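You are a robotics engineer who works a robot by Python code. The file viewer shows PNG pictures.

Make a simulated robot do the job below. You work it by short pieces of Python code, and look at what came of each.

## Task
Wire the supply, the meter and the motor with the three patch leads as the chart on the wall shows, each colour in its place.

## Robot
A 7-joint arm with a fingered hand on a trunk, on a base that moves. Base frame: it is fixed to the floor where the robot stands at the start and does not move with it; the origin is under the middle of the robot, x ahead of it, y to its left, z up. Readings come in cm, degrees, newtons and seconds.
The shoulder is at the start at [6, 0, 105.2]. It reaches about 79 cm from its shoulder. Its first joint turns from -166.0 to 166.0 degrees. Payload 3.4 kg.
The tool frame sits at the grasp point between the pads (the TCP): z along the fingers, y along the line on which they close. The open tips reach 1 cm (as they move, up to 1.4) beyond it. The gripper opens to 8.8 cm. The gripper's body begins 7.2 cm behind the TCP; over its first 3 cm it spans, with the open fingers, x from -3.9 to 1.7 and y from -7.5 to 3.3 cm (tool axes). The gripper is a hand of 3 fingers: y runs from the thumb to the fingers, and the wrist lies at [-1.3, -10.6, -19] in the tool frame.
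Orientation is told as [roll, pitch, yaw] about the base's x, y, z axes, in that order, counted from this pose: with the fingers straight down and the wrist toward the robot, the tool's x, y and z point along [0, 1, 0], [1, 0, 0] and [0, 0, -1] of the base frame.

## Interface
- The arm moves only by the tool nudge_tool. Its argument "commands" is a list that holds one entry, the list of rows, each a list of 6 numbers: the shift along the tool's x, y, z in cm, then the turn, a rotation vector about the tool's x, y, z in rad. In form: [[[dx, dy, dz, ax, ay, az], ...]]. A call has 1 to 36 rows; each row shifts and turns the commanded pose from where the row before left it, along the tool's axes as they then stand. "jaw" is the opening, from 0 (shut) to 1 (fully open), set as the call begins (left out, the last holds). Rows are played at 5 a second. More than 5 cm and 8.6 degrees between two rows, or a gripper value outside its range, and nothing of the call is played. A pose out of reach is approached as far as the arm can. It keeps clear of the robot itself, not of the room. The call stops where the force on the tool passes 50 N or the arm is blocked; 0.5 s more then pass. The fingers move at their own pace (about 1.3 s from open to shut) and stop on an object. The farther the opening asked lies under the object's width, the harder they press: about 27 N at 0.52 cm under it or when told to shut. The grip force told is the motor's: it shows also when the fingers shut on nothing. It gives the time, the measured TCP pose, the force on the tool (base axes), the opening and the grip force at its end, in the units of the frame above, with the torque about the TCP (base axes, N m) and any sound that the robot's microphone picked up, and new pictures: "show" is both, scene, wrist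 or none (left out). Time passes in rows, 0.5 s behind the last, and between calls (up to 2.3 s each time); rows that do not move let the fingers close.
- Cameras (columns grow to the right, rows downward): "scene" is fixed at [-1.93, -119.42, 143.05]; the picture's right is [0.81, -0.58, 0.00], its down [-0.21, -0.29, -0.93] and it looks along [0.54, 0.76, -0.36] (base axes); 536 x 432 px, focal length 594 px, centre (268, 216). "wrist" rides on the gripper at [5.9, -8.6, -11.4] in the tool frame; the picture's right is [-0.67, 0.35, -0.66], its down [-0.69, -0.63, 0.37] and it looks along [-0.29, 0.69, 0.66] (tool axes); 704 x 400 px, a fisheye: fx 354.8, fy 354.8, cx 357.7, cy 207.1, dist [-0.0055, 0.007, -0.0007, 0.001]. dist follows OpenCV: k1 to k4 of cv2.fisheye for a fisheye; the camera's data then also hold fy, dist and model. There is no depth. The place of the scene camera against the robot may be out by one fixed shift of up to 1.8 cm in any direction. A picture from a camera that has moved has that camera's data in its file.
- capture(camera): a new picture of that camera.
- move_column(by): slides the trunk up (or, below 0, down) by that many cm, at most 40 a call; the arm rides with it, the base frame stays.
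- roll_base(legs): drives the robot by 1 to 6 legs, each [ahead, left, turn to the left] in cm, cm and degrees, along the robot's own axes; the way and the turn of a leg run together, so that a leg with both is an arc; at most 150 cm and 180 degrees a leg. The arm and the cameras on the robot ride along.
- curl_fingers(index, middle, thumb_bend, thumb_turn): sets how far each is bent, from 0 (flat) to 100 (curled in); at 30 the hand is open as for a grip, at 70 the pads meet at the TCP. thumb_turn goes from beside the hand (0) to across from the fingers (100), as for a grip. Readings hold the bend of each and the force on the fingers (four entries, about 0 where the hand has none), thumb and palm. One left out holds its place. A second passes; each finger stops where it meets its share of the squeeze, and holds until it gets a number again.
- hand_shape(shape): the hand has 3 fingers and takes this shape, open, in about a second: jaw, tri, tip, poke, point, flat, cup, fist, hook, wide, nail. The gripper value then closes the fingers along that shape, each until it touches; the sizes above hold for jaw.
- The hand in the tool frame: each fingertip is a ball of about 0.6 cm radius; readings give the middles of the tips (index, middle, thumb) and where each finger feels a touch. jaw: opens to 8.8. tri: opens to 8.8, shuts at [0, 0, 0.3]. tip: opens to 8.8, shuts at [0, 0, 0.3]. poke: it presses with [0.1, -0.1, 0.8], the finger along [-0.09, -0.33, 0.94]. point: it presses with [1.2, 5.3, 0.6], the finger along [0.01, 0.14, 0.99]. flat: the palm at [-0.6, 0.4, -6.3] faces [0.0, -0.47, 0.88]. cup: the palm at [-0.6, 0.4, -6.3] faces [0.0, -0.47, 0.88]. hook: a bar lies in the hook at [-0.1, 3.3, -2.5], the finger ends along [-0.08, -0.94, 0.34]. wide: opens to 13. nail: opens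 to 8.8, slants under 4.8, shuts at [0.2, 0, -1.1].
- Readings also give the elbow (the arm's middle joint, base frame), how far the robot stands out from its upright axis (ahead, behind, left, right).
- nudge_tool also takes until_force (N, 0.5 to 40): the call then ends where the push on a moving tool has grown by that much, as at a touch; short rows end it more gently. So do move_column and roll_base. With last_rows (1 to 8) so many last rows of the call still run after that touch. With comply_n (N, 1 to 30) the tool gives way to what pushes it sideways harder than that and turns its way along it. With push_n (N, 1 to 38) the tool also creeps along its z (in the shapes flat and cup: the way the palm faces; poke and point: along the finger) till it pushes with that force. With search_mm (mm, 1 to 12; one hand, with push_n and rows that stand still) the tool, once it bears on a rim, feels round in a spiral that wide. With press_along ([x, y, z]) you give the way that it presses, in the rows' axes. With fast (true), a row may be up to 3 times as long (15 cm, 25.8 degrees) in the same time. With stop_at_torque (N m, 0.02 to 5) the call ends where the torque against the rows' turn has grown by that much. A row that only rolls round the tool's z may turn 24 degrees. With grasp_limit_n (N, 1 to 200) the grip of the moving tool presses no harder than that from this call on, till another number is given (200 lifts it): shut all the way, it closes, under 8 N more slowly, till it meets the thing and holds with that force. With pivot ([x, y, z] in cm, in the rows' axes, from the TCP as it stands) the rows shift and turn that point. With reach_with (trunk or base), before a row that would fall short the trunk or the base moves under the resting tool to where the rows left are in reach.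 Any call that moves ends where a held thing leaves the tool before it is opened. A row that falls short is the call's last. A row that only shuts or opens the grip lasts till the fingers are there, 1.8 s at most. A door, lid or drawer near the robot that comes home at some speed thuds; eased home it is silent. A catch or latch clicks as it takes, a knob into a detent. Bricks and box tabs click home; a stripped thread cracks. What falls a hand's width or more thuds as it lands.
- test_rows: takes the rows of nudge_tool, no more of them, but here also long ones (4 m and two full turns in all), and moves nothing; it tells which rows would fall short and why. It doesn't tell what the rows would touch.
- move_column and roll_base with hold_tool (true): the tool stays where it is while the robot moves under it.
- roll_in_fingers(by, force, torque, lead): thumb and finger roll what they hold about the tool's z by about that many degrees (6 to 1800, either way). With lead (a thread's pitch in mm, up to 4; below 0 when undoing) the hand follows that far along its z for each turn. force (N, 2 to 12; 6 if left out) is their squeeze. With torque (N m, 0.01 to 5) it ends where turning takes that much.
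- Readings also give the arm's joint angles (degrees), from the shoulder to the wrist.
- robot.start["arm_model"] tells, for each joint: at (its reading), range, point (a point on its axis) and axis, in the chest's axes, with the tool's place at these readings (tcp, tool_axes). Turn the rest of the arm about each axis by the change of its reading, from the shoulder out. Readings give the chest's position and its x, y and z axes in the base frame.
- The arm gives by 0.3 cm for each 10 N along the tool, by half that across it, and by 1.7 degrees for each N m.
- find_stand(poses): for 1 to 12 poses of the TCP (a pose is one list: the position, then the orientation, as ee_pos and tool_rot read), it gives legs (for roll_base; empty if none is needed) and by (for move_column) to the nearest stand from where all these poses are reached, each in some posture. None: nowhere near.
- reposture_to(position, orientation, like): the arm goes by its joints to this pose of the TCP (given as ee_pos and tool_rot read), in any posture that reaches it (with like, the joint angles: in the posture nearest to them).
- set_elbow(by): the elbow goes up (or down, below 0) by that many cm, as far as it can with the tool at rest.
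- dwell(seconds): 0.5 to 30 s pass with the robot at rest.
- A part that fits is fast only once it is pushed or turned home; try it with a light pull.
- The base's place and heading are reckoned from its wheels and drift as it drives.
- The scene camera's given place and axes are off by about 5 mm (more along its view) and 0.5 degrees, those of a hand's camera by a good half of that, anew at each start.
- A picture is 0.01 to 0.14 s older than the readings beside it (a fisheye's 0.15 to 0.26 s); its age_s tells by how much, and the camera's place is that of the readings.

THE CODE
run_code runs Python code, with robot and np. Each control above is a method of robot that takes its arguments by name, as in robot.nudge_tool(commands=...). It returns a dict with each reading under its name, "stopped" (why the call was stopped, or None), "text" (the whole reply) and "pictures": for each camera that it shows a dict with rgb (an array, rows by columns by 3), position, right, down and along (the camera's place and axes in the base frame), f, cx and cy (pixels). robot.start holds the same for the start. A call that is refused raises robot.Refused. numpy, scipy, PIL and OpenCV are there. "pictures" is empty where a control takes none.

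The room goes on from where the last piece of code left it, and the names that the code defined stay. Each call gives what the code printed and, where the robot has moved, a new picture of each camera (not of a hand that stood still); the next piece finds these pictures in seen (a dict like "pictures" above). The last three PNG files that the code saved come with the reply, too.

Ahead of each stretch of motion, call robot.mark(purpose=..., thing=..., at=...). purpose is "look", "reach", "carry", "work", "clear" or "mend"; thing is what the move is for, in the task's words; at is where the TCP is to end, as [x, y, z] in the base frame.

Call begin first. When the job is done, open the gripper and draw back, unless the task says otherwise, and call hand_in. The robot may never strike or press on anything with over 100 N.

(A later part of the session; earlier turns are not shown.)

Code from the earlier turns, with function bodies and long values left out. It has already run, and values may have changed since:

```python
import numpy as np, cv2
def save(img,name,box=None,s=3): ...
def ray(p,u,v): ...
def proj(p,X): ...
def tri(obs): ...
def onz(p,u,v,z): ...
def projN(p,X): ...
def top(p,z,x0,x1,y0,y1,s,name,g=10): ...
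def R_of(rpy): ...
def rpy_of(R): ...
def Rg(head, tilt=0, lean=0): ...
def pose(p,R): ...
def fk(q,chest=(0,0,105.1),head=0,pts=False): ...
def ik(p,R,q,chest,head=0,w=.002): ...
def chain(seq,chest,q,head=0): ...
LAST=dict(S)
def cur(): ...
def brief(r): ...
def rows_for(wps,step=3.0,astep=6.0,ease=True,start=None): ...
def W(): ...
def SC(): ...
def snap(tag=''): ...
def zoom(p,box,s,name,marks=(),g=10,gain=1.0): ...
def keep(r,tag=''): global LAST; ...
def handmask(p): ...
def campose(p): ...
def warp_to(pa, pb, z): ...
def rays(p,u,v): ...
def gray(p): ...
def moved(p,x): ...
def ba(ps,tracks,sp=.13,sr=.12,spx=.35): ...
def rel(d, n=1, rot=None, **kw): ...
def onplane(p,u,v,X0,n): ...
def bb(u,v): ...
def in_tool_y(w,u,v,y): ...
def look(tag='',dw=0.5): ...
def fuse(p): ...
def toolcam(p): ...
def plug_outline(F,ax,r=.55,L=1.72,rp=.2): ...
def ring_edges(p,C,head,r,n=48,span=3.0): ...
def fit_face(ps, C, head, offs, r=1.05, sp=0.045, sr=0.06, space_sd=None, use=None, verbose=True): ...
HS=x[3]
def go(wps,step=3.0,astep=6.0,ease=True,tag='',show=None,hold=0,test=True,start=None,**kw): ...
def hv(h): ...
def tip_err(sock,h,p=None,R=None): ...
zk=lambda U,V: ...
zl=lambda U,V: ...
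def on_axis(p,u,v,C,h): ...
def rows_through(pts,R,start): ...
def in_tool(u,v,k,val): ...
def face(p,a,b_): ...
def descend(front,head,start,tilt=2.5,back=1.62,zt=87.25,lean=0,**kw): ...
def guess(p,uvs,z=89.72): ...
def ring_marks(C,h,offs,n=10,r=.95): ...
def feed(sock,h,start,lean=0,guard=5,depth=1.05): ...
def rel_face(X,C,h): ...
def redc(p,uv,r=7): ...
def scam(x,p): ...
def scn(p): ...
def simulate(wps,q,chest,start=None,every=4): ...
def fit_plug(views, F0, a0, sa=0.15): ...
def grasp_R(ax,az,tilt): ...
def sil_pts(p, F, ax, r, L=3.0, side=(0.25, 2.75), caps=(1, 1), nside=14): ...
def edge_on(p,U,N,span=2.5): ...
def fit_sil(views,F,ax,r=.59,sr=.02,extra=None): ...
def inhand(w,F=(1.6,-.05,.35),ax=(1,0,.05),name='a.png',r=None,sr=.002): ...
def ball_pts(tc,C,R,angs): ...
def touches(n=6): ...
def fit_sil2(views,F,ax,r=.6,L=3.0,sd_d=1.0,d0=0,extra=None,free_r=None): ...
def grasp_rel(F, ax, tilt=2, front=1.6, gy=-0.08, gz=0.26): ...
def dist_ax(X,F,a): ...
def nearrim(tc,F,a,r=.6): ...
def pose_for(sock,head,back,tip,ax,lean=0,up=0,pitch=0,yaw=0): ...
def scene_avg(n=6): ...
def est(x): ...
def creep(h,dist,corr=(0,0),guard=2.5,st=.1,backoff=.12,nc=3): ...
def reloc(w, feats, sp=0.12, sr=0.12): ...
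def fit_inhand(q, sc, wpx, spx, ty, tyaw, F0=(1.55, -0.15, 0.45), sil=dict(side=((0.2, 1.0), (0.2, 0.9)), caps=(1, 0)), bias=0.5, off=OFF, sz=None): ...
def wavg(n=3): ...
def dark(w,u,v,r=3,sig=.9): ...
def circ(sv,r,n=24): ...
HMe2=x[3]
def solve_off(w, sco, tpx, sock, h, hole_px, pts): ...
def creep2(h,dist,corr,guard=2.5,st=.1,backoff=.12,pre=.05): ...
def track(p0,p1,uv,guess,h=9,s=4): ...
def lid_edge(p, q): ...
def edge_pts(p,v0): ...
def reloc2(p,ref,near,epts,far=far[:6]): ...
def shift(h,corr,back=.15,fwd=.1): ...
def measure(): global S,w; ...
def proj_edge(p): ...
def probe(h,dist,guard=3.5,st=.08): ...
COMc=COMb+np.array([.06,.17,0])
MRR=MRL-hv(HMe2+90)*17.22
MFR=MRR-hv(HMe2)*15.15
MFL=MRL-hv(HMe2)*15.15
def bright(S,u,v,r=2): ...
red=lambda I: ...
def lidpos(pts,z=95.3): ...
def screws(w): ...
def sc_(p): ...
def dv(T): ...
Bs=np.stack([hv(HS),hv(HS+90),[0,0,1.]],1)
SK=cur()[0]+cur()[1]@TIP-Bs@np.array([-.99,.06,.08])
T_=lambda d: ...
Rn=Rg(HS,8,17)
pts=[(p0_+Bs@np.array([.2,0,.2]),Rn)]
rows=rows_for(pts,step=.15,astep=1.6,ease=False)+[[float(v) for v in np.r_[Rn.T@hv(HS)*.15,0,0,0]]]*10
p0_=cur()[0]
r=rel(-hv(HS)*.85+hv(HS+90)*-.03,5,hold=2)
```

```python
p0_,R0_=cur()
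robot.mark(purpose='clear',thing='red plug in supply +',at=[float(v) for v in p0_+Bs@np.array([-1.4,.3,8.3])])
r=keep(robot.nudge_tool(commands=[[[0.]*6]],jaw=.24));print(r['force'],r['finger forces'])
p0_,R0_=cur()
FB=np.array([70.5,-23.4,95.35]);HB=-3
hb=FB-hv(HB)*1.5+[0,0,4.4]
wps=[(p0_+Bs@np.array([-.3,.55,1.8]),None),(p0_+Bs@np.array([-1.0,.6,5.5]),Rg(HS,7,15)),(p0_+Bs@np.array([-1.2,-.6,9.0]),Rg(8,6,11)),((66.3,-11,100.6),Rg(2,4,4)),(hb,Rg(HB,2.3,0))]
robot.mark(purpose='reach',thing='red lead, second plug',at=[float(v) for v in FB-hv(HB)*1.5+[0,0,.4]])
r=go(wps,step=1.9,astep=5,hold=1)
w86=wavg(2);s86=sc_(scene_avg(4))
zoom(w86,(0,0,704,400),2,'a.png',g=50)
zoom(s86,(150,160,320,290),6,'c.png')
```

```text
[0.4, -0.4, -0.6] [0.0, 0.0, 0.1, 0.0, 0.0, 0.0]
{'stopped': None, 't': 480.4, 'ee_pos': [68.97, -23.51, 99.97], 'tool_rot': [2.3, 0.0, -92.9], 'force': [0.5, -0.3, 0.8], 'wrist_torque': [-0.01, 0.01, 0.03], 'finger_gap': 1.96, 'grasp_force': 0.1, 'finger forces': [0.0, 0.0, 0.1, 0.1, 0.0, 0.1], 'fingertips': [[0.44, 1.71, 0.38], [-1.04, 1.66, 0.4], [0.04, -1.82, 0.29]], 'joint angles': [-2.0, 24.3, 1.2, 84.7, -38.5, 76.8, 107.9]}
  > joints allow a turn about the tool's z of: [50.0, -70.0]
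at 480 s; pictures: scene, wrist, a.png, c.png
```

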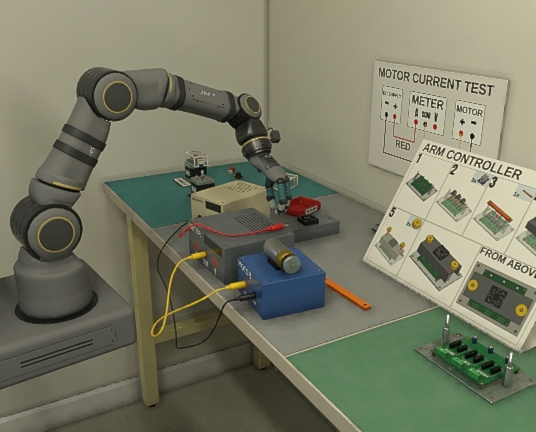

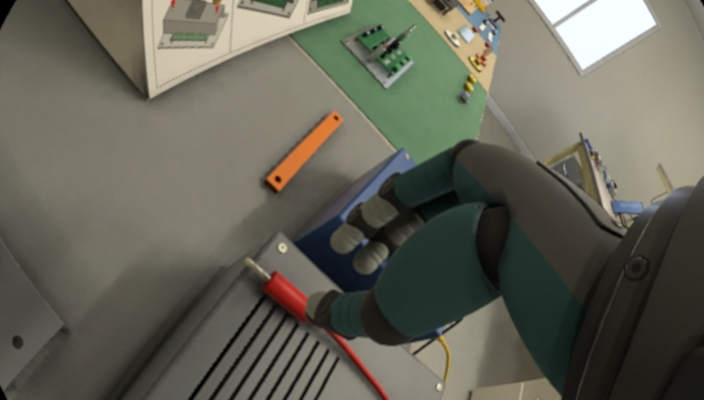

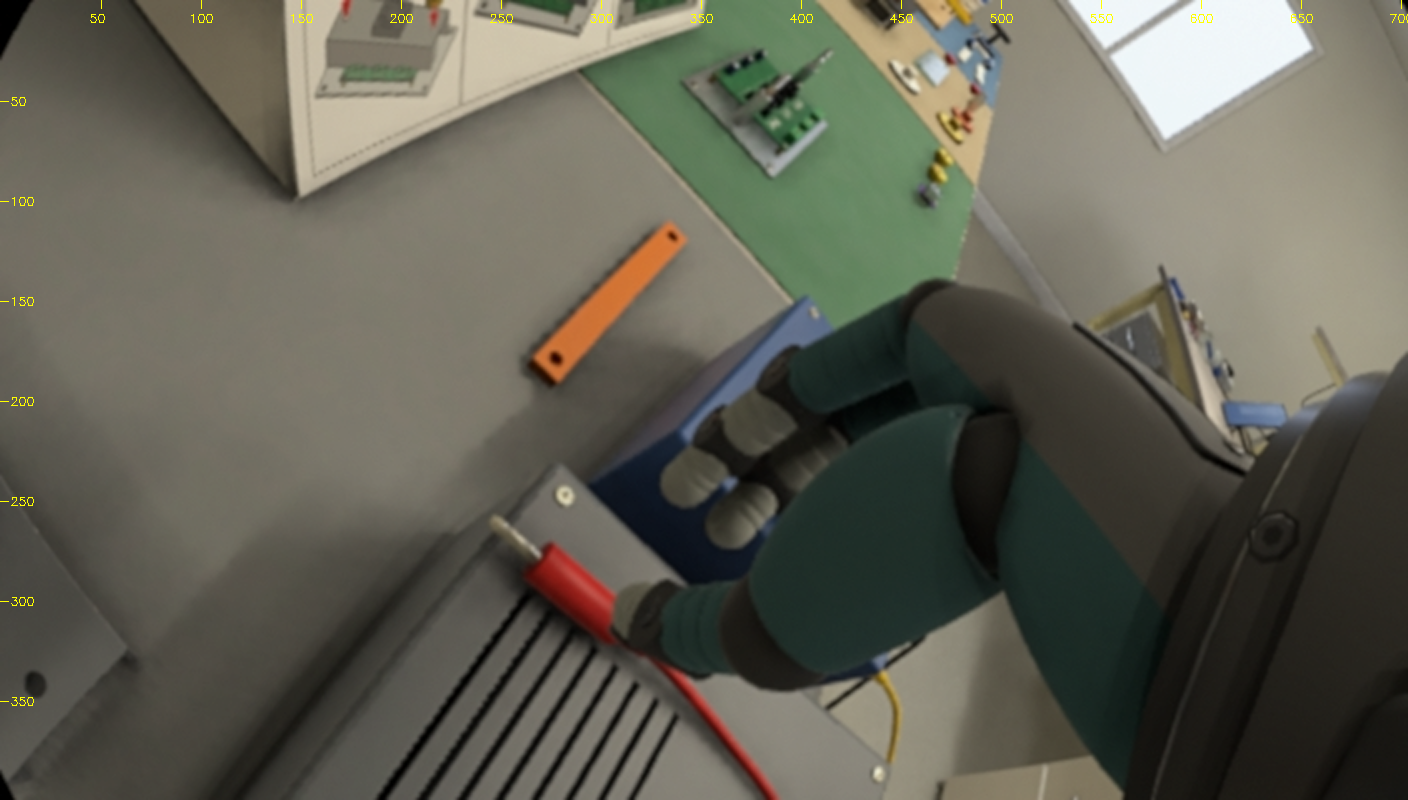

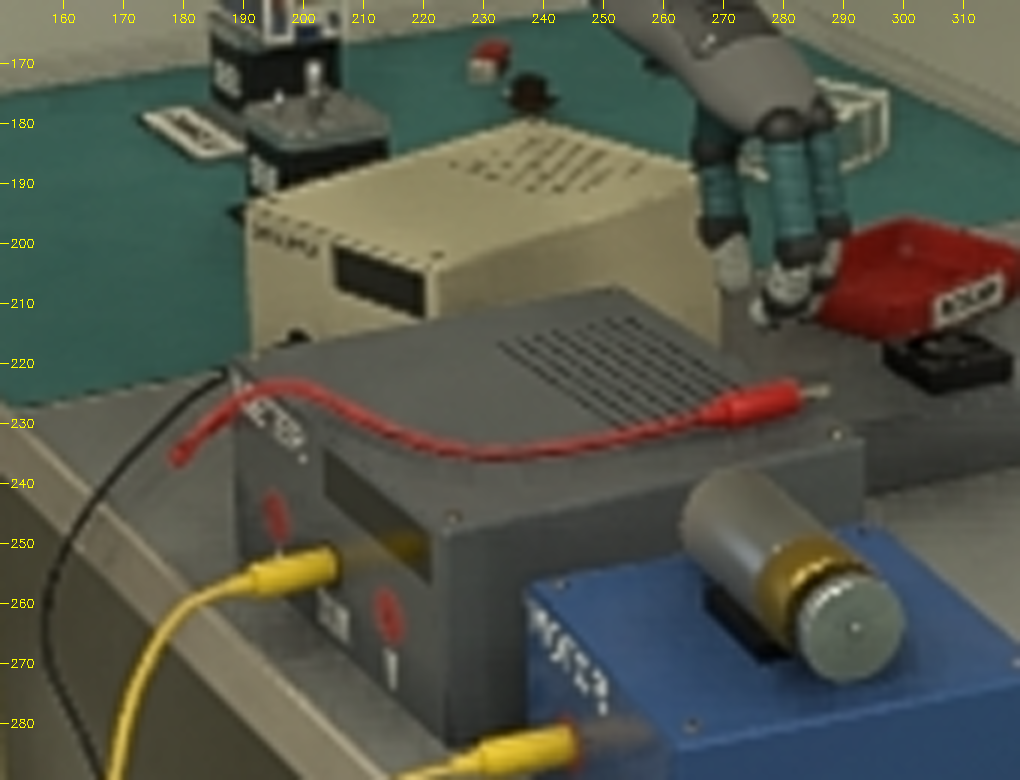

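```python
print(proj(w86,MRR),proj(w86,MFR))
a=dark(w86,282.3,247.2,1.5);b=np.array([439.2,386.4]);print(a)
q86=reloc(w86,[(MRR,a,.5),(MFR,b,.7)]);print('tp',q86['tp']-cur()[0])
for q_ in (w86,q86):
    tipw=onz(q_,246.0,259.0,95.33) if onz.__code__.co_argcount>=4 else None
    fr=onz(q_,268.7,279.5,95.33);print(tipw,fr,np.degrees(np.arctan2(*(tipw-fr)[1::-1])),np.linalg.norm(tipw-fr))
F,A,bi=fit_sil2([(q86,dict(side=((.25,2.2),(.25,2.0)),caps=(1,0)))],onz(q86,268.7,279.5,95.33),hv(-5),extra=lambda F,A:[(F[2]-95.31)/.01,A[2]/.005],d0=.3,sd_d=.3)
print('heading',np.degrees(np.arctan2(A[1],A[0])))
print('scene',[proj(s86,F+A*d)+[.8,.7] for d in (1.6,0,-3,-4.2)])
zoom(q86,(230,235,350,345),9,'a.png',marks=[F+A*d for d in (1.6,0,-1.5,-3,-4.2)],gain=1.2)
zoom(s86,(255,212,300,240),22,'b.png',g=5,marks=[tuple(proj(s86,F+A*d)+[.8,.7]) for d in (1.6,0,-3,-4.2)])
```

```text
[278.925 250.666] [437.495 389.785]
[282.3 246.8]
shift [ 0.022  0.261 -0.097] turn [0.029 0.019 0.001] res [-0.499  0.305  0.329  0.224]
tp [-0.019  0.192 -0.119]
[ 71.98 -23.65  95.33] [ 70.38 -23.51  95.33] -5.0006445975583 1.6061133210331164
[ 72.02 -23.34  95.33] [ 70.43 -23.2   95.33] -5.031934222829261 1.5961516218705432
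front [ 70.384 -23.198  95.31 ] axis [ 0.998 -0.07   0.   ] bias 0.26 r 0.600 sd [0.039 0.008 0.01  0.005 0.006 0.046 0.   ] rms 0.49
heading -4.002112817778587
scene [array([287.717, 225.53 ]), array([281.57, 226.88]), array([269.838, 229.456]), array([265.068, 230.504])]
at 480 s; pictures: a.png, b.png
```

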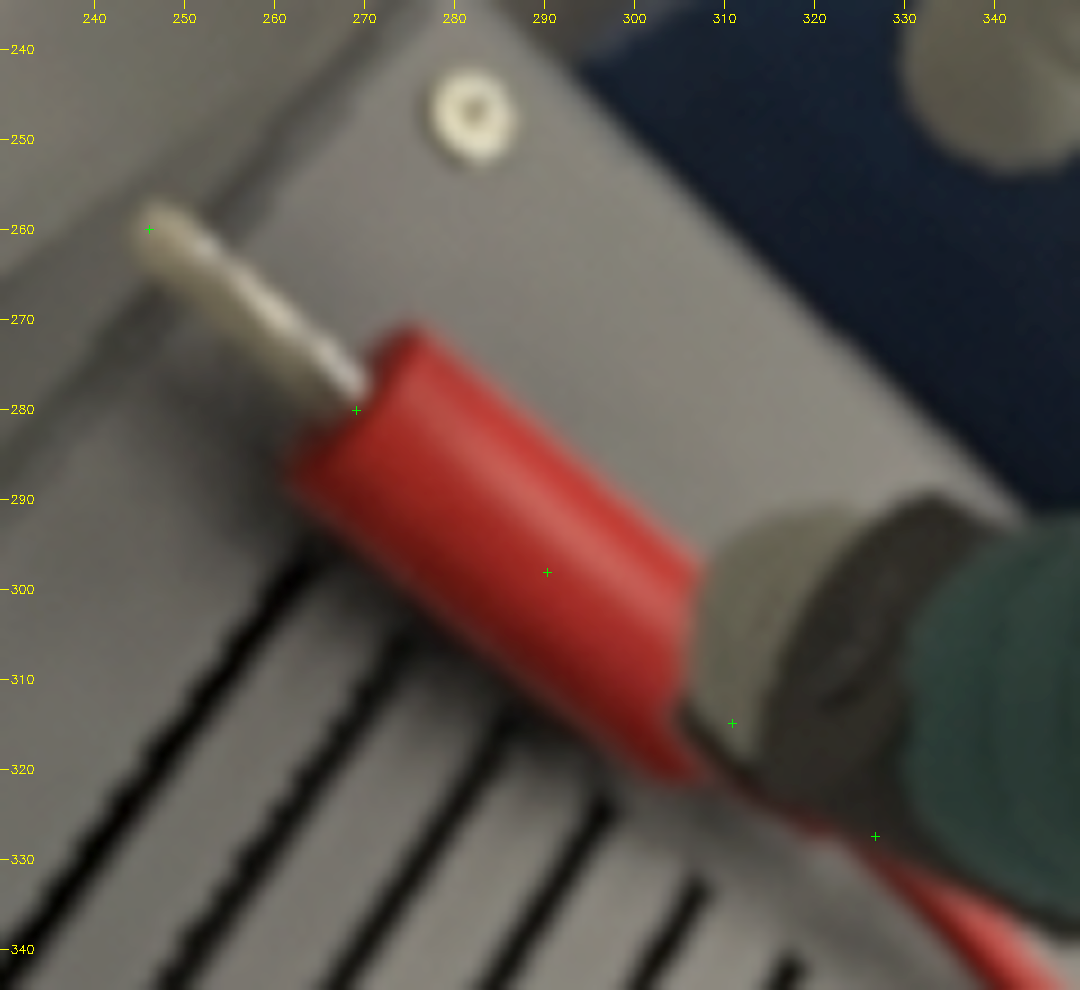

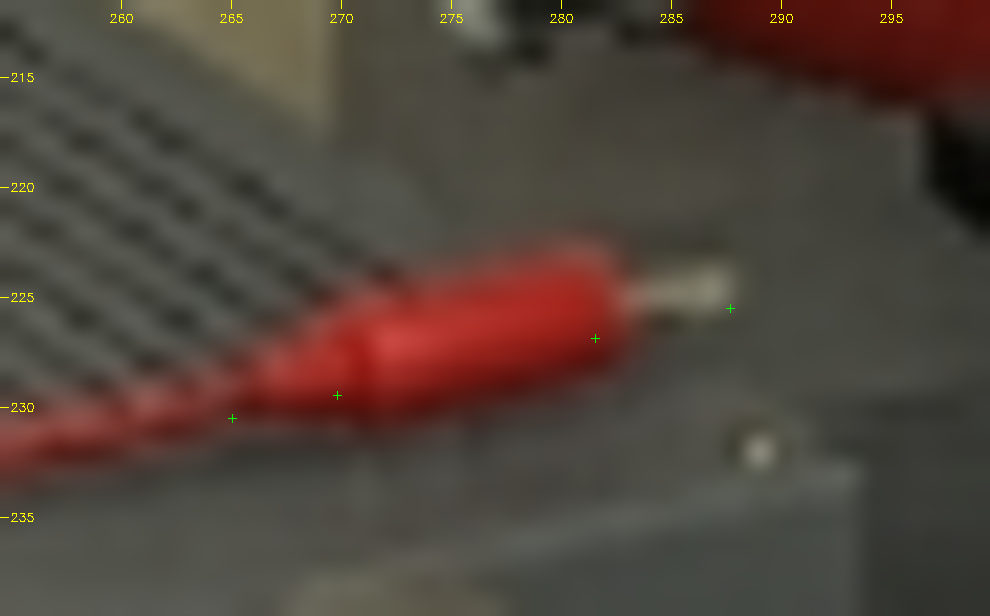

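```python
Fk=onz(w86,*proj(q86,F),95.3);print(Fk)
r=descend(Fk,-4.3,cur(),tilt=2.3,back=1.5,zt=95.7,jaw=.31)
w87=wavg(2);print(LAST.get('touch'))
zoom(w87,(255,200,400,330),7,'b.png',g=10,gain=1.2)
```

```text
[ 70.33 -23.51  95.3 ]
{'stopped': "stopped in row 12: the force on the tool changed by as much as was asked; the commanded pose now lies on the row's line, as far along as the tool got", 't': 483.7, 'ee_pos': [68.84, -23.31, 95.57], 'tool_rot': [2.3, -0.1, -94.2], 'force': [0.1, 0.5, 1.3], 'wrist_torque': [0.0, -0.01, 0.0], 'finger_gap': 2.74, 'grasp_force': 0.0, 'finger forces': [0.0, 0.7, 0.0, 0.0, 0.1, 0.0], 'fingertips': [[0.46, 1.94, 0.32], [-1.01, 1.93, 0.28], [0.0, -1.98, 0.33]], 'joint angles': [-0.3, 27.4, 3.6, 88.5, -40.7, 72.9, 114.2]}
  > touch: [-, [-1.18, 1.83, 0.91], -]
  > joints allow a turn about the tool's z of: [70.0, -70.0]
  > stopped in row 12: the force on the tool changed by as much as was asked; the commanded pose now lies on the row's line, as far along as the tool got
[None, [-1.18, 1.83, 0.91], None]
at 484 s; pictures: scene, wrist, b.png
```

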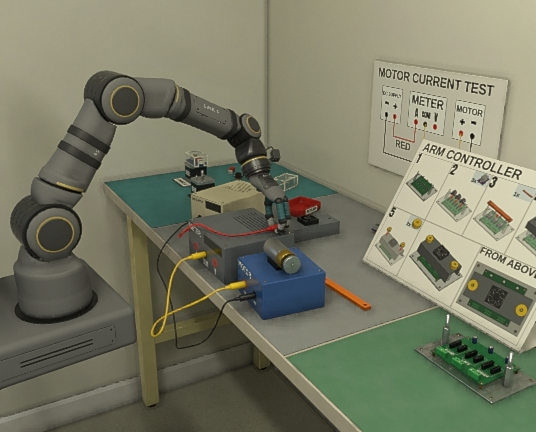

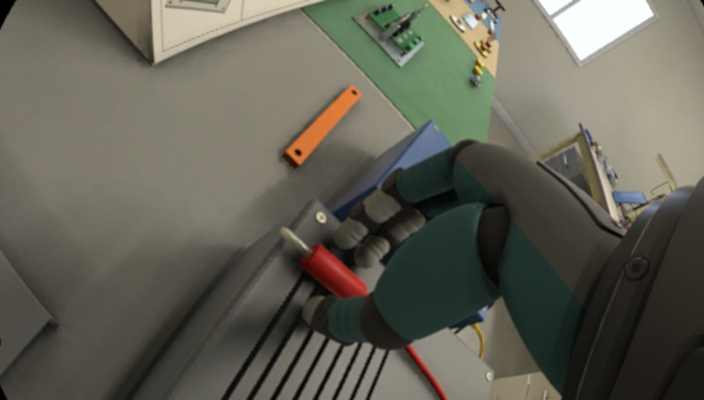

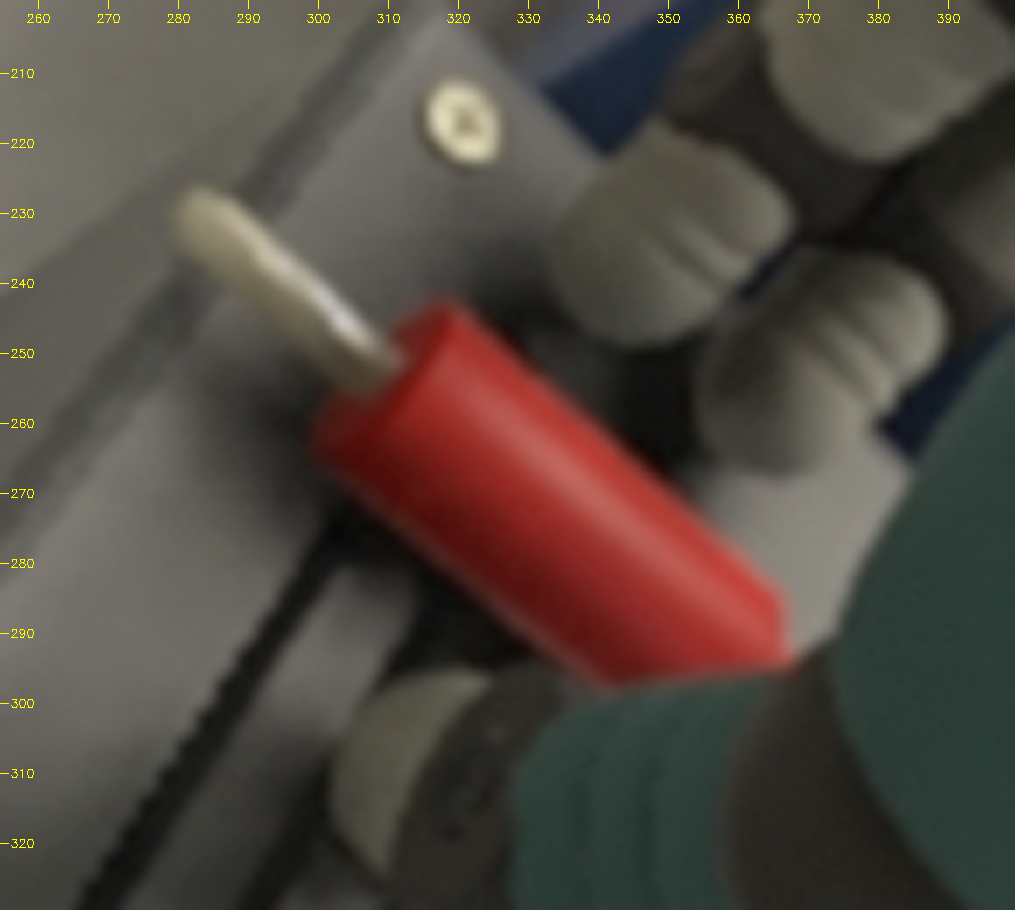

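```python
tc=toolcam(w87)
for px in ((309.3,252.8),(281,228.3)):
    o,d=ray(tc,*px);print([(o+d*(z-o[2])/d[2]).round(2) for z in (.3,.4,.5)])
```

```text
[array([ 1.65, -0.17,  0.3 ]), array([ 1.62, -0.1 ,  0.4 ]), array([ 1.58, -0.02,  0.5 ])]
[array([ 3.27, -0.23,  0.3 ]), array([ 3.24, -0.16,  0.4 ]), array([ 3.22, -0.09,  0.5 ])]
at 484 s; pictures: none, as the robot has not moved
```

```python
r=rel(hv(-4.3)*.16+[0,0,.05],1)
w=W() if False else snap();tc=toolcam(w);t_,q_=track(w87,w,(309,253),(311,255),h=12,s=5);print(t_,q_)
o,d=ray(tc,*(t_+[.3,-.2]));fx=(o+d*(.36-o[2])/d[2]);print(fx)
if 1.38<fx[0]<1.6:
    r=keep(robot.nudge_tool(commands=[[[0.]*6]*2],jaw=0,grasp_limit_n=12));brief(r)
    if r['finger_gap']>.5:
        robot.mark(purpose='carry',thing='red lead, second plug to meter A',at=[float(v) for v in COMc+5*hv(HMe2+90)-hv(HMe2)*1.5+[0,0,.4]])
        p_,R_=cur();rows=[[float(v) for v in np.r_[R_.T@(np.array([0,0,dz])-hv(-4.3)*dx),0,0,0]] for dz,dx in ((.2,0),(.4,.05),(.6,.2),(.7,.4),(.5,.4),(0,0))]
        r=keep(robot.nudge_tool(commands=[rows]));brief(r)
w88=wavg(2);s88=sc_(scene_avg(4))
zoom(w88,(265,215,375,305),10,'b.png',g=5,gain=1.2)
zoom(s88,(250,195,300,235),20,'c.png',g=5)
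```

```text
{'stopped': None, 't': 484.3, 'ee_pos': [69.03, -23.37, 95.67], 'tool_rot': [2.3, -0.1, -94.2], 'force': [-0.5, -0.7, 0.0], 'wrist_torque': [-0.01, -0.01, 0.01], 'finger_gap': 2.77, 'grasp_force': 0.1, 'finger forces': [0.0, 0.1, 0.0, 0.0, 0.0, 0.0], 'fingertips': [[0.46, 1.94, 0.32], [-1.01, 1.86, 0.23], [-0.01, -2.11, 0.31]], 'joint angles': [-0.3, 27.8, 3.6, 87.9, -40.7, 73.1, 114.0]}
  > joints allow a turn about the tool's z of: [70.0, -70.0]
[310.47  254.443] 0.98764396
[ 1.541 -0.127  0.36 ]
{'stopped': None, 't': 485.9, 'ee_pos': [69.02, -23.32, 95.66], 'tool_rot': [2.3, -0.1, -94.2], 'force': [-0.3, -0.7, 1.3], 'wrist_torque': [-0.01, -0.02, 0.0], 'finger_gap': 0.9, 'grasp_force': 12.3, 'finger forces': [5.9, 4.4, 0.0, 0.0, 10.0, 0.0], 'fingertips': [[0.44, 0.89, 0.24], [-0.87, 0.92, 0.31], [0.11, -0.98, 0.25]], 'joint angles': [-0.3, 27.8, 3.6, 87.9, -40.7, 73.1, 114.0]}
  > mean force: [0.04, -0.28, 0.18]
  > touch: [[0.5, 0.64, 0.34], [-0.89, 0.52, 0.43], [-0.06, -0.63, 0.32]]
  > joints allow a turn about the tool's z of: [70.0, -70.0]
{'stopped': None, 't': 487.4, 'ee_pos': [67.97, -23.37, 97.95], 'tool_rot': [2.3, -0.1, -94.2], 'force': [0.1, -0.2, 0.0], 'wrist_torque': [0.0, -0.02, -0.02], 'finger_gap': 0.9, 'grasp_force': 11.7, 'finger forces': [6.4, 4.4, 0.0, 0.0, 10.8, 0.1], 'fingertips': [[0.58, 0.84, 0.28], [-0.87, 0.92, 0.31], [0.11, -0.98, 0.25]], 'joint angles': [-0.4, 23.8, 3.7, 89.2, -40.0, 75.1, 112.3]}
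  > touch: [[0.58, 0.57, 0.36], [-0.93, 0.5, 0.39], [0.06, -0.63, 0.3]]
  > joints allow a turn about the tool's z of: [60.0, -70.0]
at 487 s; pictures: scene, wrist, b.png, c.png
```

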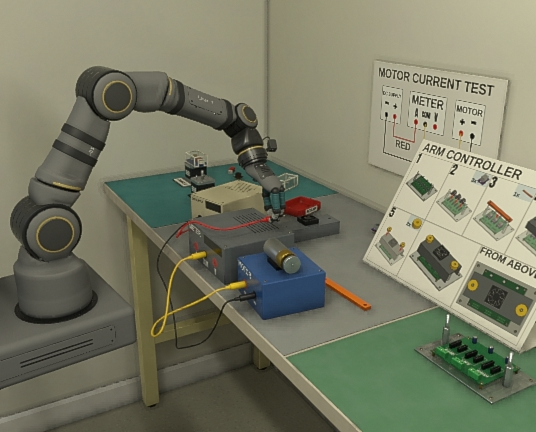

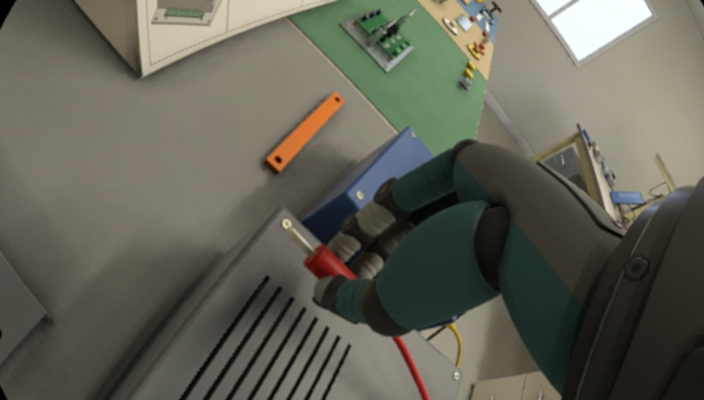

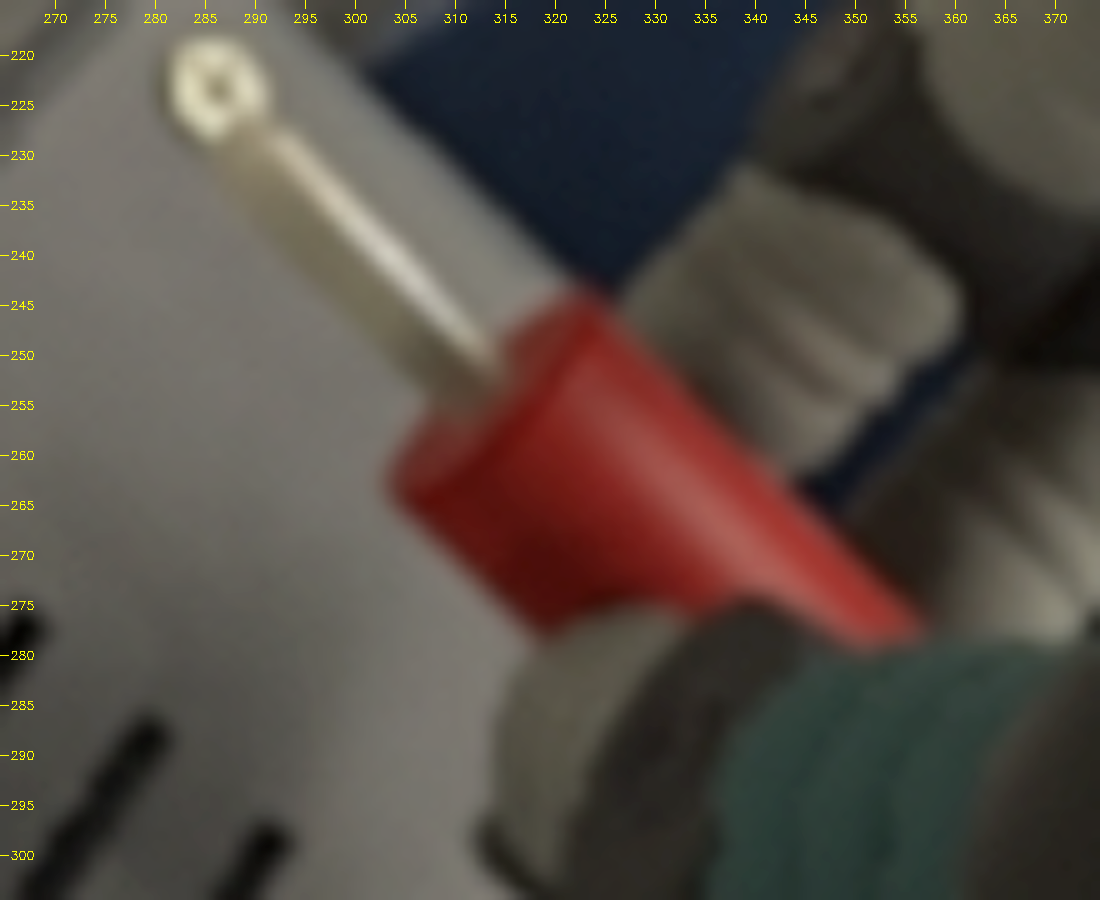

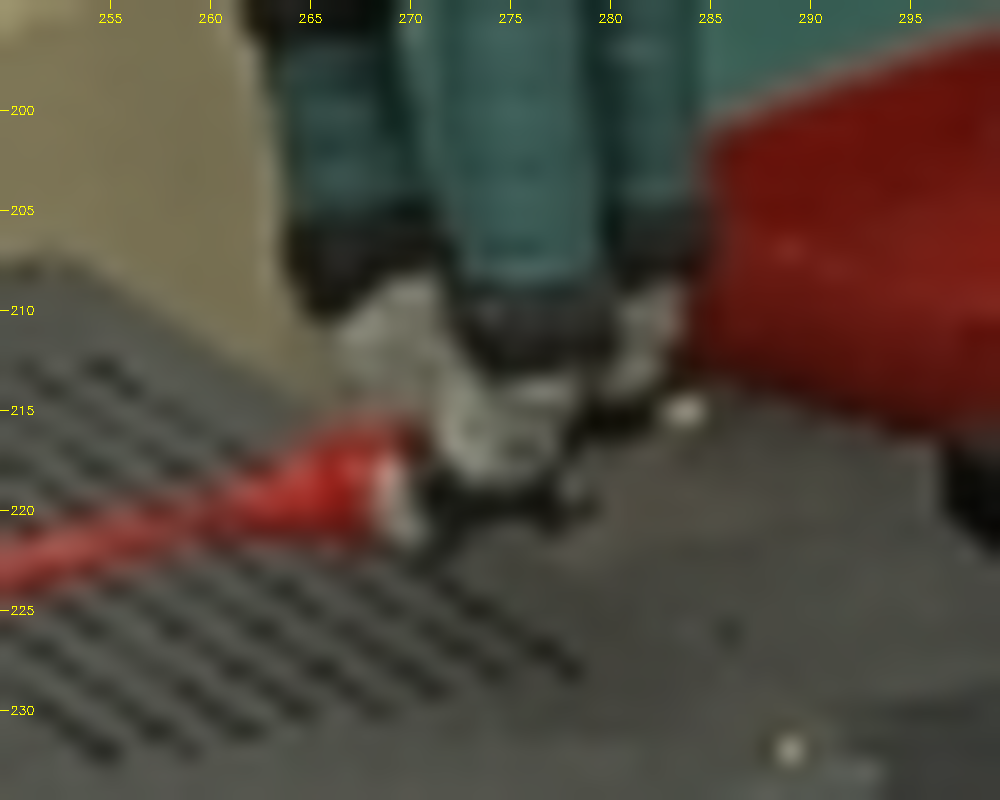

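```python
print(proj(w88,MRR),proj(w88,MFR))
a=dark(w88,286.2,223.3,1.5);b=dark(w88,456.3,375.5,1.5);print(a,b)
zoom(w88,(440,360,475,392),20,'a.png',g=5)
q88=reloc(w88,[(MRR,a,.5),(MFR,np.array([456.5,375.7]),.8)]);print('tp',q88['tp']-cur()[0])
im=s88['rgb'].astype(float)
for x in (256,259,262,264,266,268): 
    c_=np.clip(im[212:227,x,0]-im[212:227,x,1]-8,0,None);print(x,(c_@np.arange(212,227)/c_.sum()).round(2),c_.round().astype(int))
lo=np.array([.8,.7])
F,A=fit_inhand(q88,s88,{0:np.array([312.8,253.3]),1.62:np.array([287.7,227.6])},{-3.6:np.array([263.3,219.3])-lo,-2.9:np.array([266.2,218.7])-lo,1.45:np.array([283.6,215.1])-lo},-.1,0.05,F0=(1.45,-.05,.35),off=np.zeros(3))
```

```text
[282.997 224.921] [453.499 376.221]
[286.4 223.4] [454.8 377. ]
shift [ 0.073  0.079 -0.166] turn [ 0.009 -0.009  0.027] res [-0.218  0.292 -0.282 -0.419]
tp [ 0.066  0.087 -0.179]
256 221.33 [ 0  0  0  0  0  0  0  5 34 63 57 24  0  0  0]
259 220.58 [ 0  0  0  0  0  0  0 20 46 50 25  1  0  0  0]
262 219.77 [ 0  0  0  0  0  4 32 68 80 53 16  0  0  0  0]
264 219.29 [ 0  0  0  0  6 31 69 98 94 57 16  0  0  0  0]
266 218.75 [  0   0   0   8  38  76 102 107  91  58  22   0   0   0   0]
268 218.17 [ 0  0  0 18 51 74 73 58 46 31 12  0  0  0  0]
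front [ 1.488 -0.121  0.227] axis [0.998 0.06  0.017] tip [ 3.184 -0.019  0.256] bias [ 0.15  -0.407 -1.491] 
sd [0.072 0.132 0.182 0.014 0.014 0.227 0.376 1.041] 
res [-0.9  1.   1.2 -1.3 -0.6  0.5  0.4  0.5  0.4  1.1  0.2 -2.8  0.4 -1.4 -6. ]
at 487 s; pictures: a.png
```

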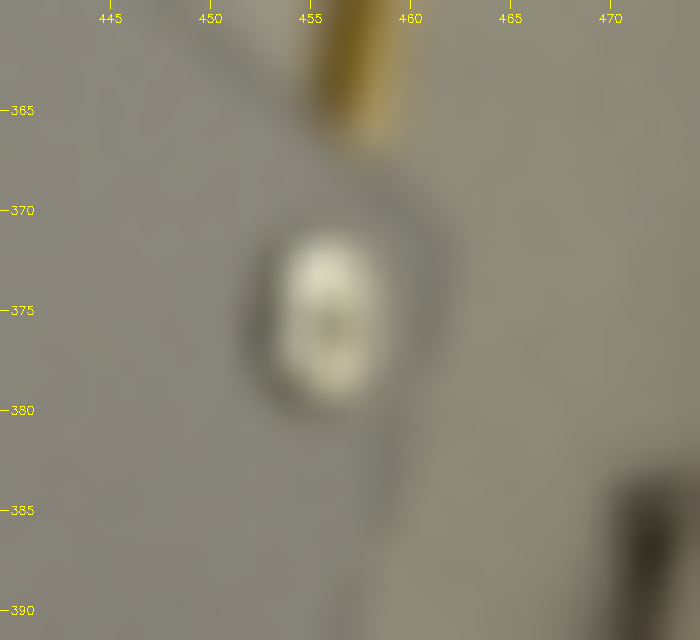

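```python
TIP=np.array([3.1,.06,.38]);PAX=np.array([1,.06,.015])
AS=COMc+5*hv(HMe2+90);Bm=np.stack([hv(HMe2),hv(HMe2+90),[0,0,1.]],1);AK=AS+Bm@np.array([0,-.2,-.1])
PF=lambda back,up=0:pose_for(AK,HMe2,back,TIP,PAX,pitch=2,up=up,yaw=-1)
pe,Re=PF(1.2);print(pe,rpy_of(Re))
wps=[((61,-19.3,99.0),None),((53.5,-13.3,98.6),Re),PF(3.2,5.3),PF(3.0,1.5),PF(2.2,.15),(pe,Re)]
r=go(wps,step=1.15,astep=4,hold=1)
w89=wavg(2);s89=sc_(scene_avg(4))
print(LAST.get('touch'),tip_err(AK,HMe2))
zoom(w89,(0,0,704,400),2,'a.png',g=50)
zoom(w89,(240,190,375,305),8,'b.png',g=10,gain=1.2)
zoom(s89,(155,225,225,275),15,'c.png',g=5)
```

```text
[ 51.788 -10.059  89.905] [  2.853  -0.171 -93.975]
{'stopped': None, 't': 493.5, 'ee_pos': [51.78, -10.0, 90.18], 'tool_rot': [2.7, 0.1, -94.3], 'force': [0.6, 0.2, 0.2], 'wrist_torque': [0.0, -0.01, -0.05], 'finger_gap': 0.79, 'grasp_force': 12.2, 'finger forces': [5.1, 5.2, 0.0, 0.0, 10.3, 0.0], 'fingertips': [[0.6, 1.01, 0.47], [-0.81, 0.99, 0.27], [0.11, -0.98, 0.25]], 'joint angles': [-15.1, 8.8, 15.5, 127.1, -35.4, 70.4, 146.2]}
  > touch: [[0.57, 0.56, 0.39], [-0.77, 0.53, 0.42], [0.1, -0.57, 0.26]]
  > joints allow a turn about the tool's z of: [120.0, -40.0]
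[[0.57, 0.56, 0.39], [-0.77, 0.53, 0.42], [0.1, -0.57, 0.26]] [-1.215  0.041  0.267]
at 494 s; pictures: scene, wrist, a.png, b.png, c.png
```

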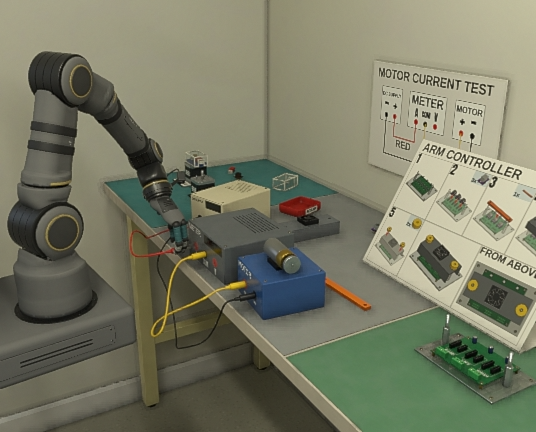

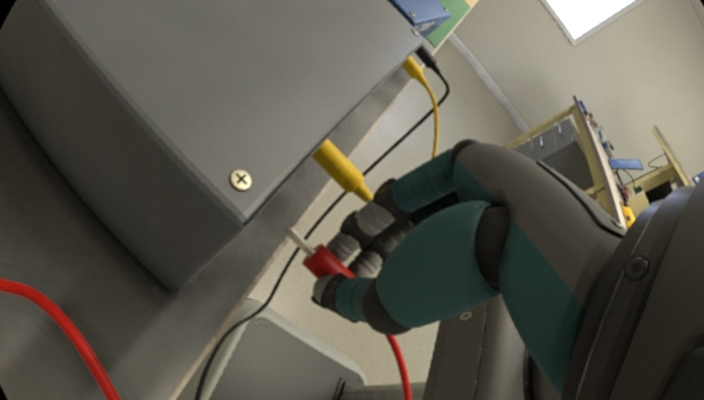

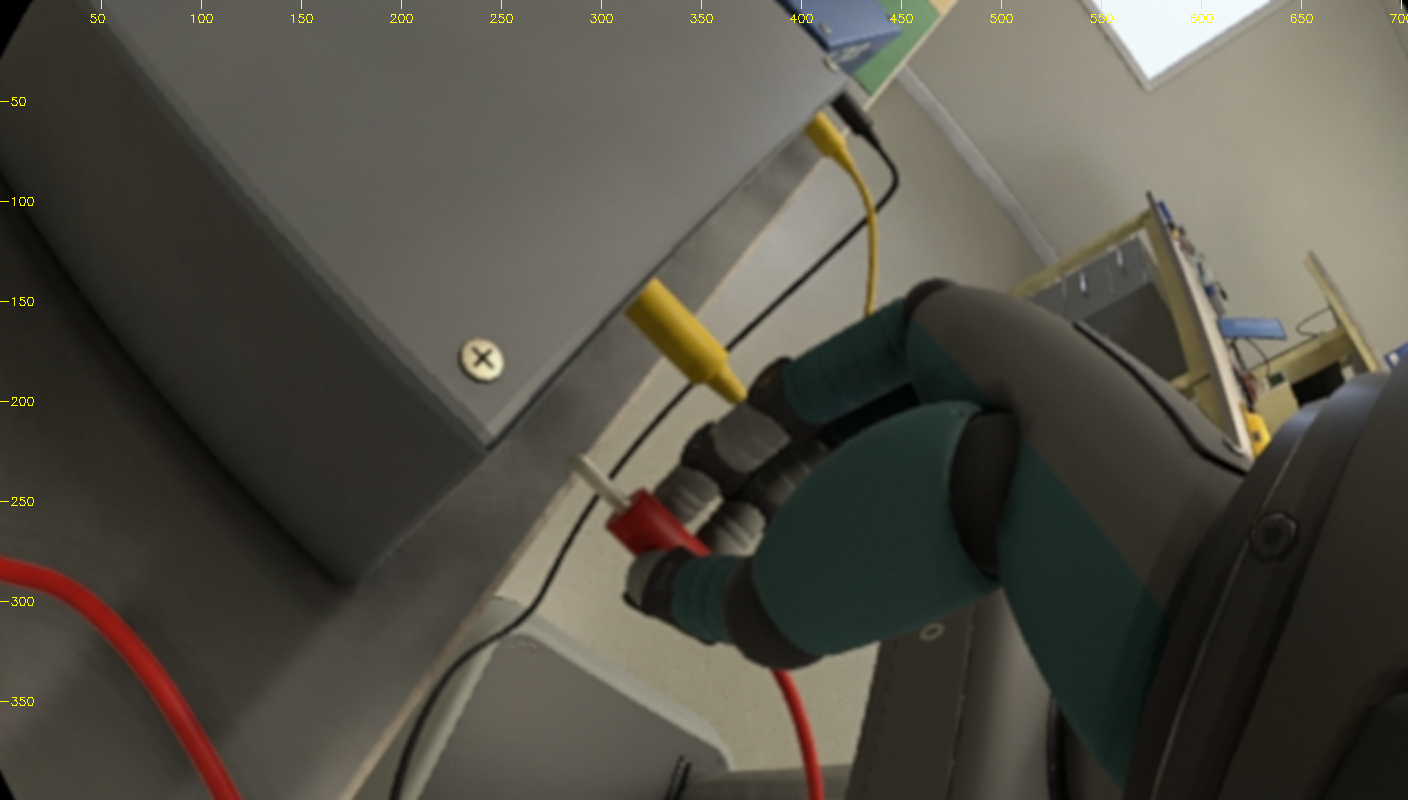

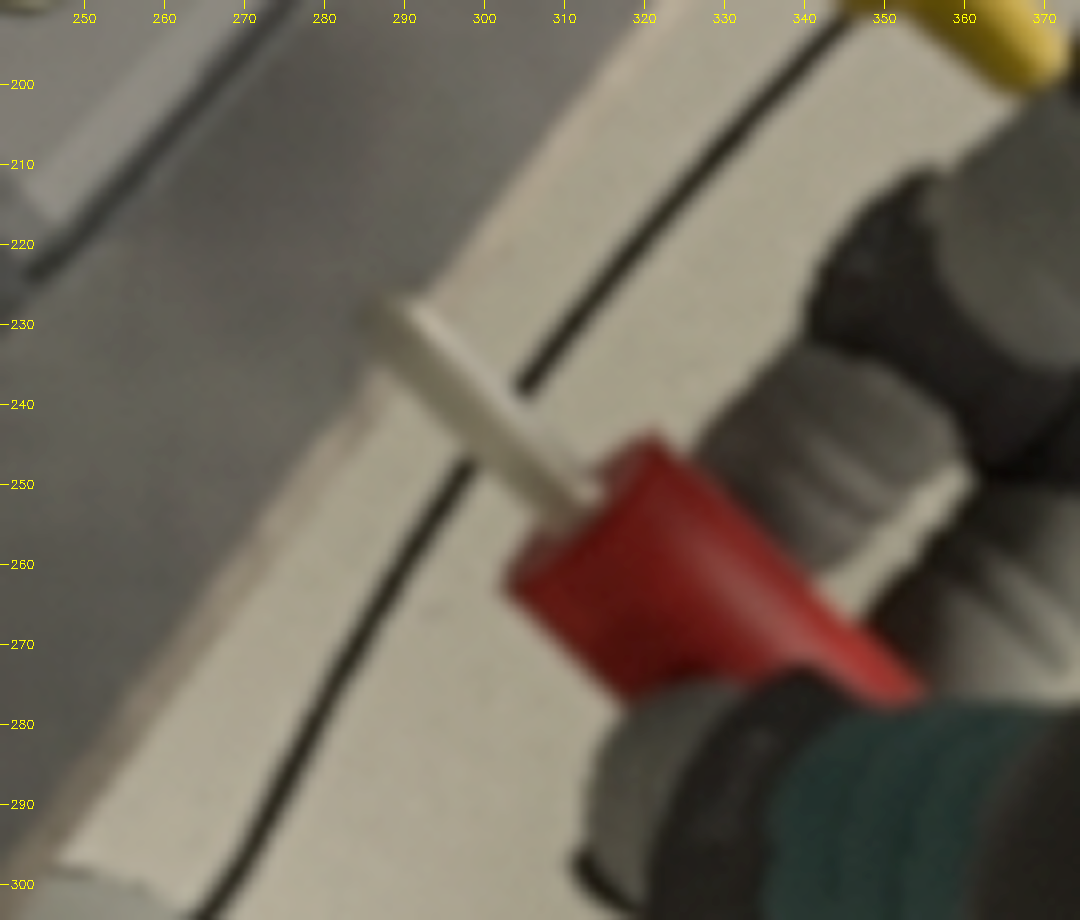

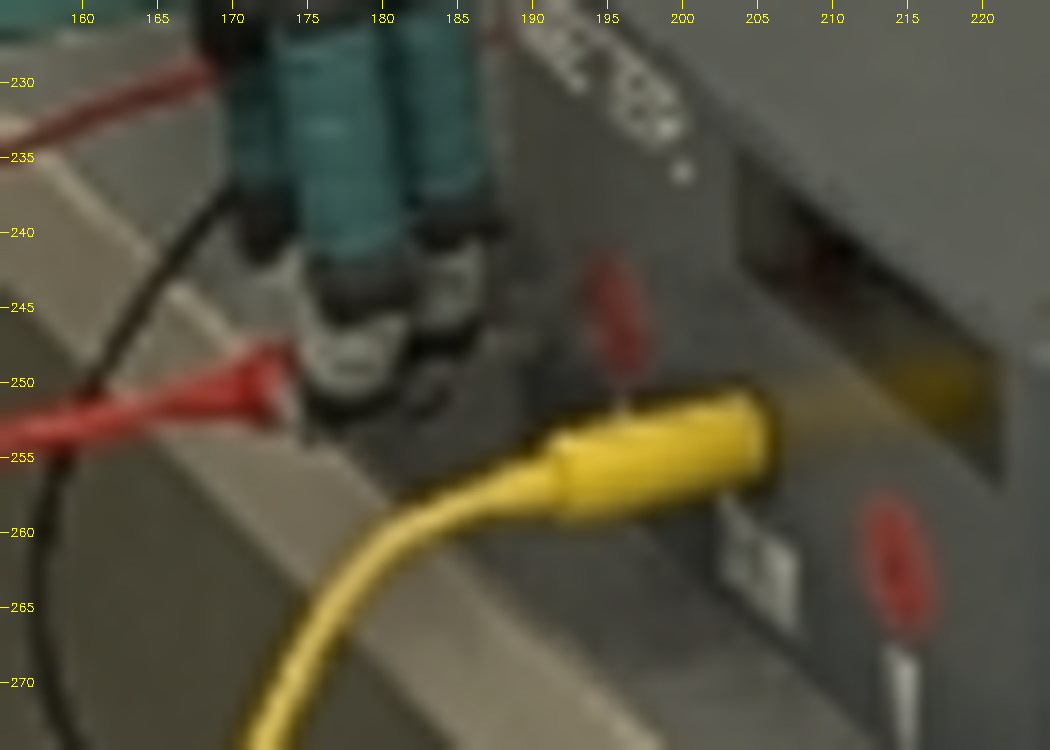

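```python
print(proj(w89,MFL),proj(w89,MFR))
a=dark(w89,241,178.6,2,sig=1.3);print(a)
zoom(w89,(400,18,430,45),25,'a.png',g=5)
q89=reloc(w89,[(MFL,a,.5),(MFR,np.array([415.0,31.5]),.8)]);tp,tR=q89['tp'],q89['tR'];print('tp',rel_face(tp-cur()[0],0,HMe2))
U,N=sil_pts(q89,COMc-hv(HMe2)*.1,hv(HMe2),.6,side=(.3,2.6),caps=(0,0),nside=8);e,wt=edge_on(q89,U,N,span=5);d_=((e-U)*N).sum(1)
print('yellow centre off',((d_[:8]-d_[8:])/2).round(2),'bias',((d_[:8]+d_[8:])/2).mean(),N[0])
tc=toolcam(w89)
U,N=sil_pts(tc,TIP,PAX/np.linalg.norm(PAX),.2,L=1.6,side=(.3,1.3),caps=(0,0),nside=8);e,wt=edge_on(tc,U,N,span=4);d_=((e-U)*N).sum(1);print('pin',((d_[:8]-d_[8:])/2).round(2),wt.round(1),((d_[:8]+d_[8:])/2).mean(),N[0],proj(tc,TIP),proj(tc,TIP-PAX*1.62))
U,N=sil_pts(tc,TIP-PAX*1.62,PAX/np.linalg.norm(PAX),.6,side=((.2,.8),(.2,2.0)),caps=(0,0),nside=8);e,wt=edge_on(tc,U,N,span=4);d_=((e-U)*N).sum(1);print('body',d_.round(1),N[0])
print('tip',rel_face(tp+tR@TIP,AS,HMe2),'axis',rel_face(tR@PAX,0,HMe2))
im=s89['rgb'].astype(float)
for x in (162,164,166,168,170,171,172): 
    c_=np.clip(im[244:259,x,0]-im[244:259,x,1]-14,0,None);print(x,(c_@np.arange(244,259)/c_.sum()).round(2),c_.round().astype(int))
for x in (186,188,190,193,196,199,202): 
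    c_=np.clip(im[247:263,x,0]-im[247:263,x,2]-12,0,None);print('y',x,(c_@np.arange(247,263)/c_.sum()).round(2),c_.round().astype(int))
for nm,(x0,x1,y0,y1) in (('A',(191,201,239,252)),('V',(209,220,255,269))):
    c_=np.clip(im[y0:y1,x0:x1,0]-im[y0:y1,x0:x1,1]-6,0,None);print(nm,c_.sum(0)@np.arange(x0,x1)/c_.sum(),c_.sum(1)@np.arange(y0,y1)/c_.sum())
for nm,X in (('A',AS),('COM',COMc),('V',COMc-5*hv(HMe2+90))): print(nm,[proj(s89,X-hv(HMe2)*d).round(2) for d in (0,1.5,3,4.2,6.2)])
print('held',[proj(s89,tp+tR@(TIP-PAX*d)).round(2) for d in (0,1.6,4.6,5.2,5.8)])
zoom(q89,(230,120,390,300),6,'b.png',marks=[MFL,COMc,COMc-hv(HMe2)*3,COMc-hv(HMe2)*4.2,AS,AS-hv(HMe2)*1.2,AS-hv(HMe2)*2.8],gain=1.2)
```

```text
[240.342 192.591] [415.965  35.153]
[240.6 178.4]
shift [-0.204  0.249 -0.089] turn [-0.062 -0.004  0.039] res [-0.053  0.34   0.317 -0.338]
tp [-0.233  0.207 -0.141]
yellow centre off [-0.   -0.04  0.01 -0.03  0.27  0.26  0.24  0.28] bias 0.2588492236432296 [-0.71   0.704]
pin [1.59 1.65 1.65 1.71 0.13 2.11 1.77 1.73] [1 1 1 1 1 1 1 1 1 1 1 1 1 1 1 1] -1.2461379593075885 [-0.712  0.702] [286.276 226.907] [312.735 253.648]
body [ 0.4  0.3  0.3  0.4  0.3  0.4  0.4  0.3 -0.9  0.3  0.1  0.1 -0.5 -0.5  0.6  0.7] [-0.698  0.716]
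tip [-1.448  0.049  0.027] axis [ 1.001 -0.023  0.033]
162 252.38 [ 0  0  0  0  0  0  4 36 67 63 28  0  0  0  0]
164 252.02 [ 0  0  0  0  0  0  9 37 54 38 10  0  0  0  0]
166 251.36 [ 0  0  0  0  0  3 31 57 53 22  0  0  0  0  0]
168 250.96 [ 0  0  0  0  0 22 57 74 55 19  0  0  0  0  0]
170 250.52 [ 0  0  0  0 18 49 76 79 51 18  0  0  0  0  0]
171 250.26 [ 0  0  0  6 34 62 77 74 49 19  1  0  0  0  0]
172 250.01 [ 0  0  0 11 42 63 67 55 38 16  1  0  0  0  0]
y 186 258.03 [  0   0   0   0   0   0   0   0   8  38  80 100  74  32   9   6]
y 188 257.21 [  0   0   0   0   0   0   0   6  35  83 117 105  55  14   0   0]
y 190 256.64 [  0   0   0   0   0   0   9  36  79 123 134 101  48  11   0   0]
y 193 255.92 [  1   0   0   0   0  20  68 120 148 152 142 108  60  19   0   0]
y 196 254.5 [ 39  37  26  13  16  49 104 141 151 147 130  88  38   7   0   0]
y 199 254.65 [  0   0   0   3  32  83 130 148 146 131  96  49  10   0   0   0]
y 202 253.97 [  0   0   0  14  57 110 140 142 129  99  55  18   0   0   0   0]
A 195.8096357226792 246.01880141010577
V 214.38457008244995 262.19964664310953
A [array([194.52, 244.89]), array([188.26, 246.14]), array([181.93, 247.4 ]), array([176.82, 248.42]), array([168.21, 250.14])]
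COM [array([203.52, 252.93]), array([197.11, 254.26]), array([190.63, 255.61]), array([185.39, 256.7 ]), array([176.56, 258.54])]
V [array([213.11, 261.5 ]), array([206.54, 262.93]), array([199.9 , 264.37]), array([194.53, 265.53]), array([185.47, 267.5 ])]
held [array([188.39, 245.9 ]), array([181.58, 247.41]), array([168.62, 250.28]), array([166.  , 250.86]), array([163.36, 251.44])]
at 494 s; pictures: a.png, b.png
```

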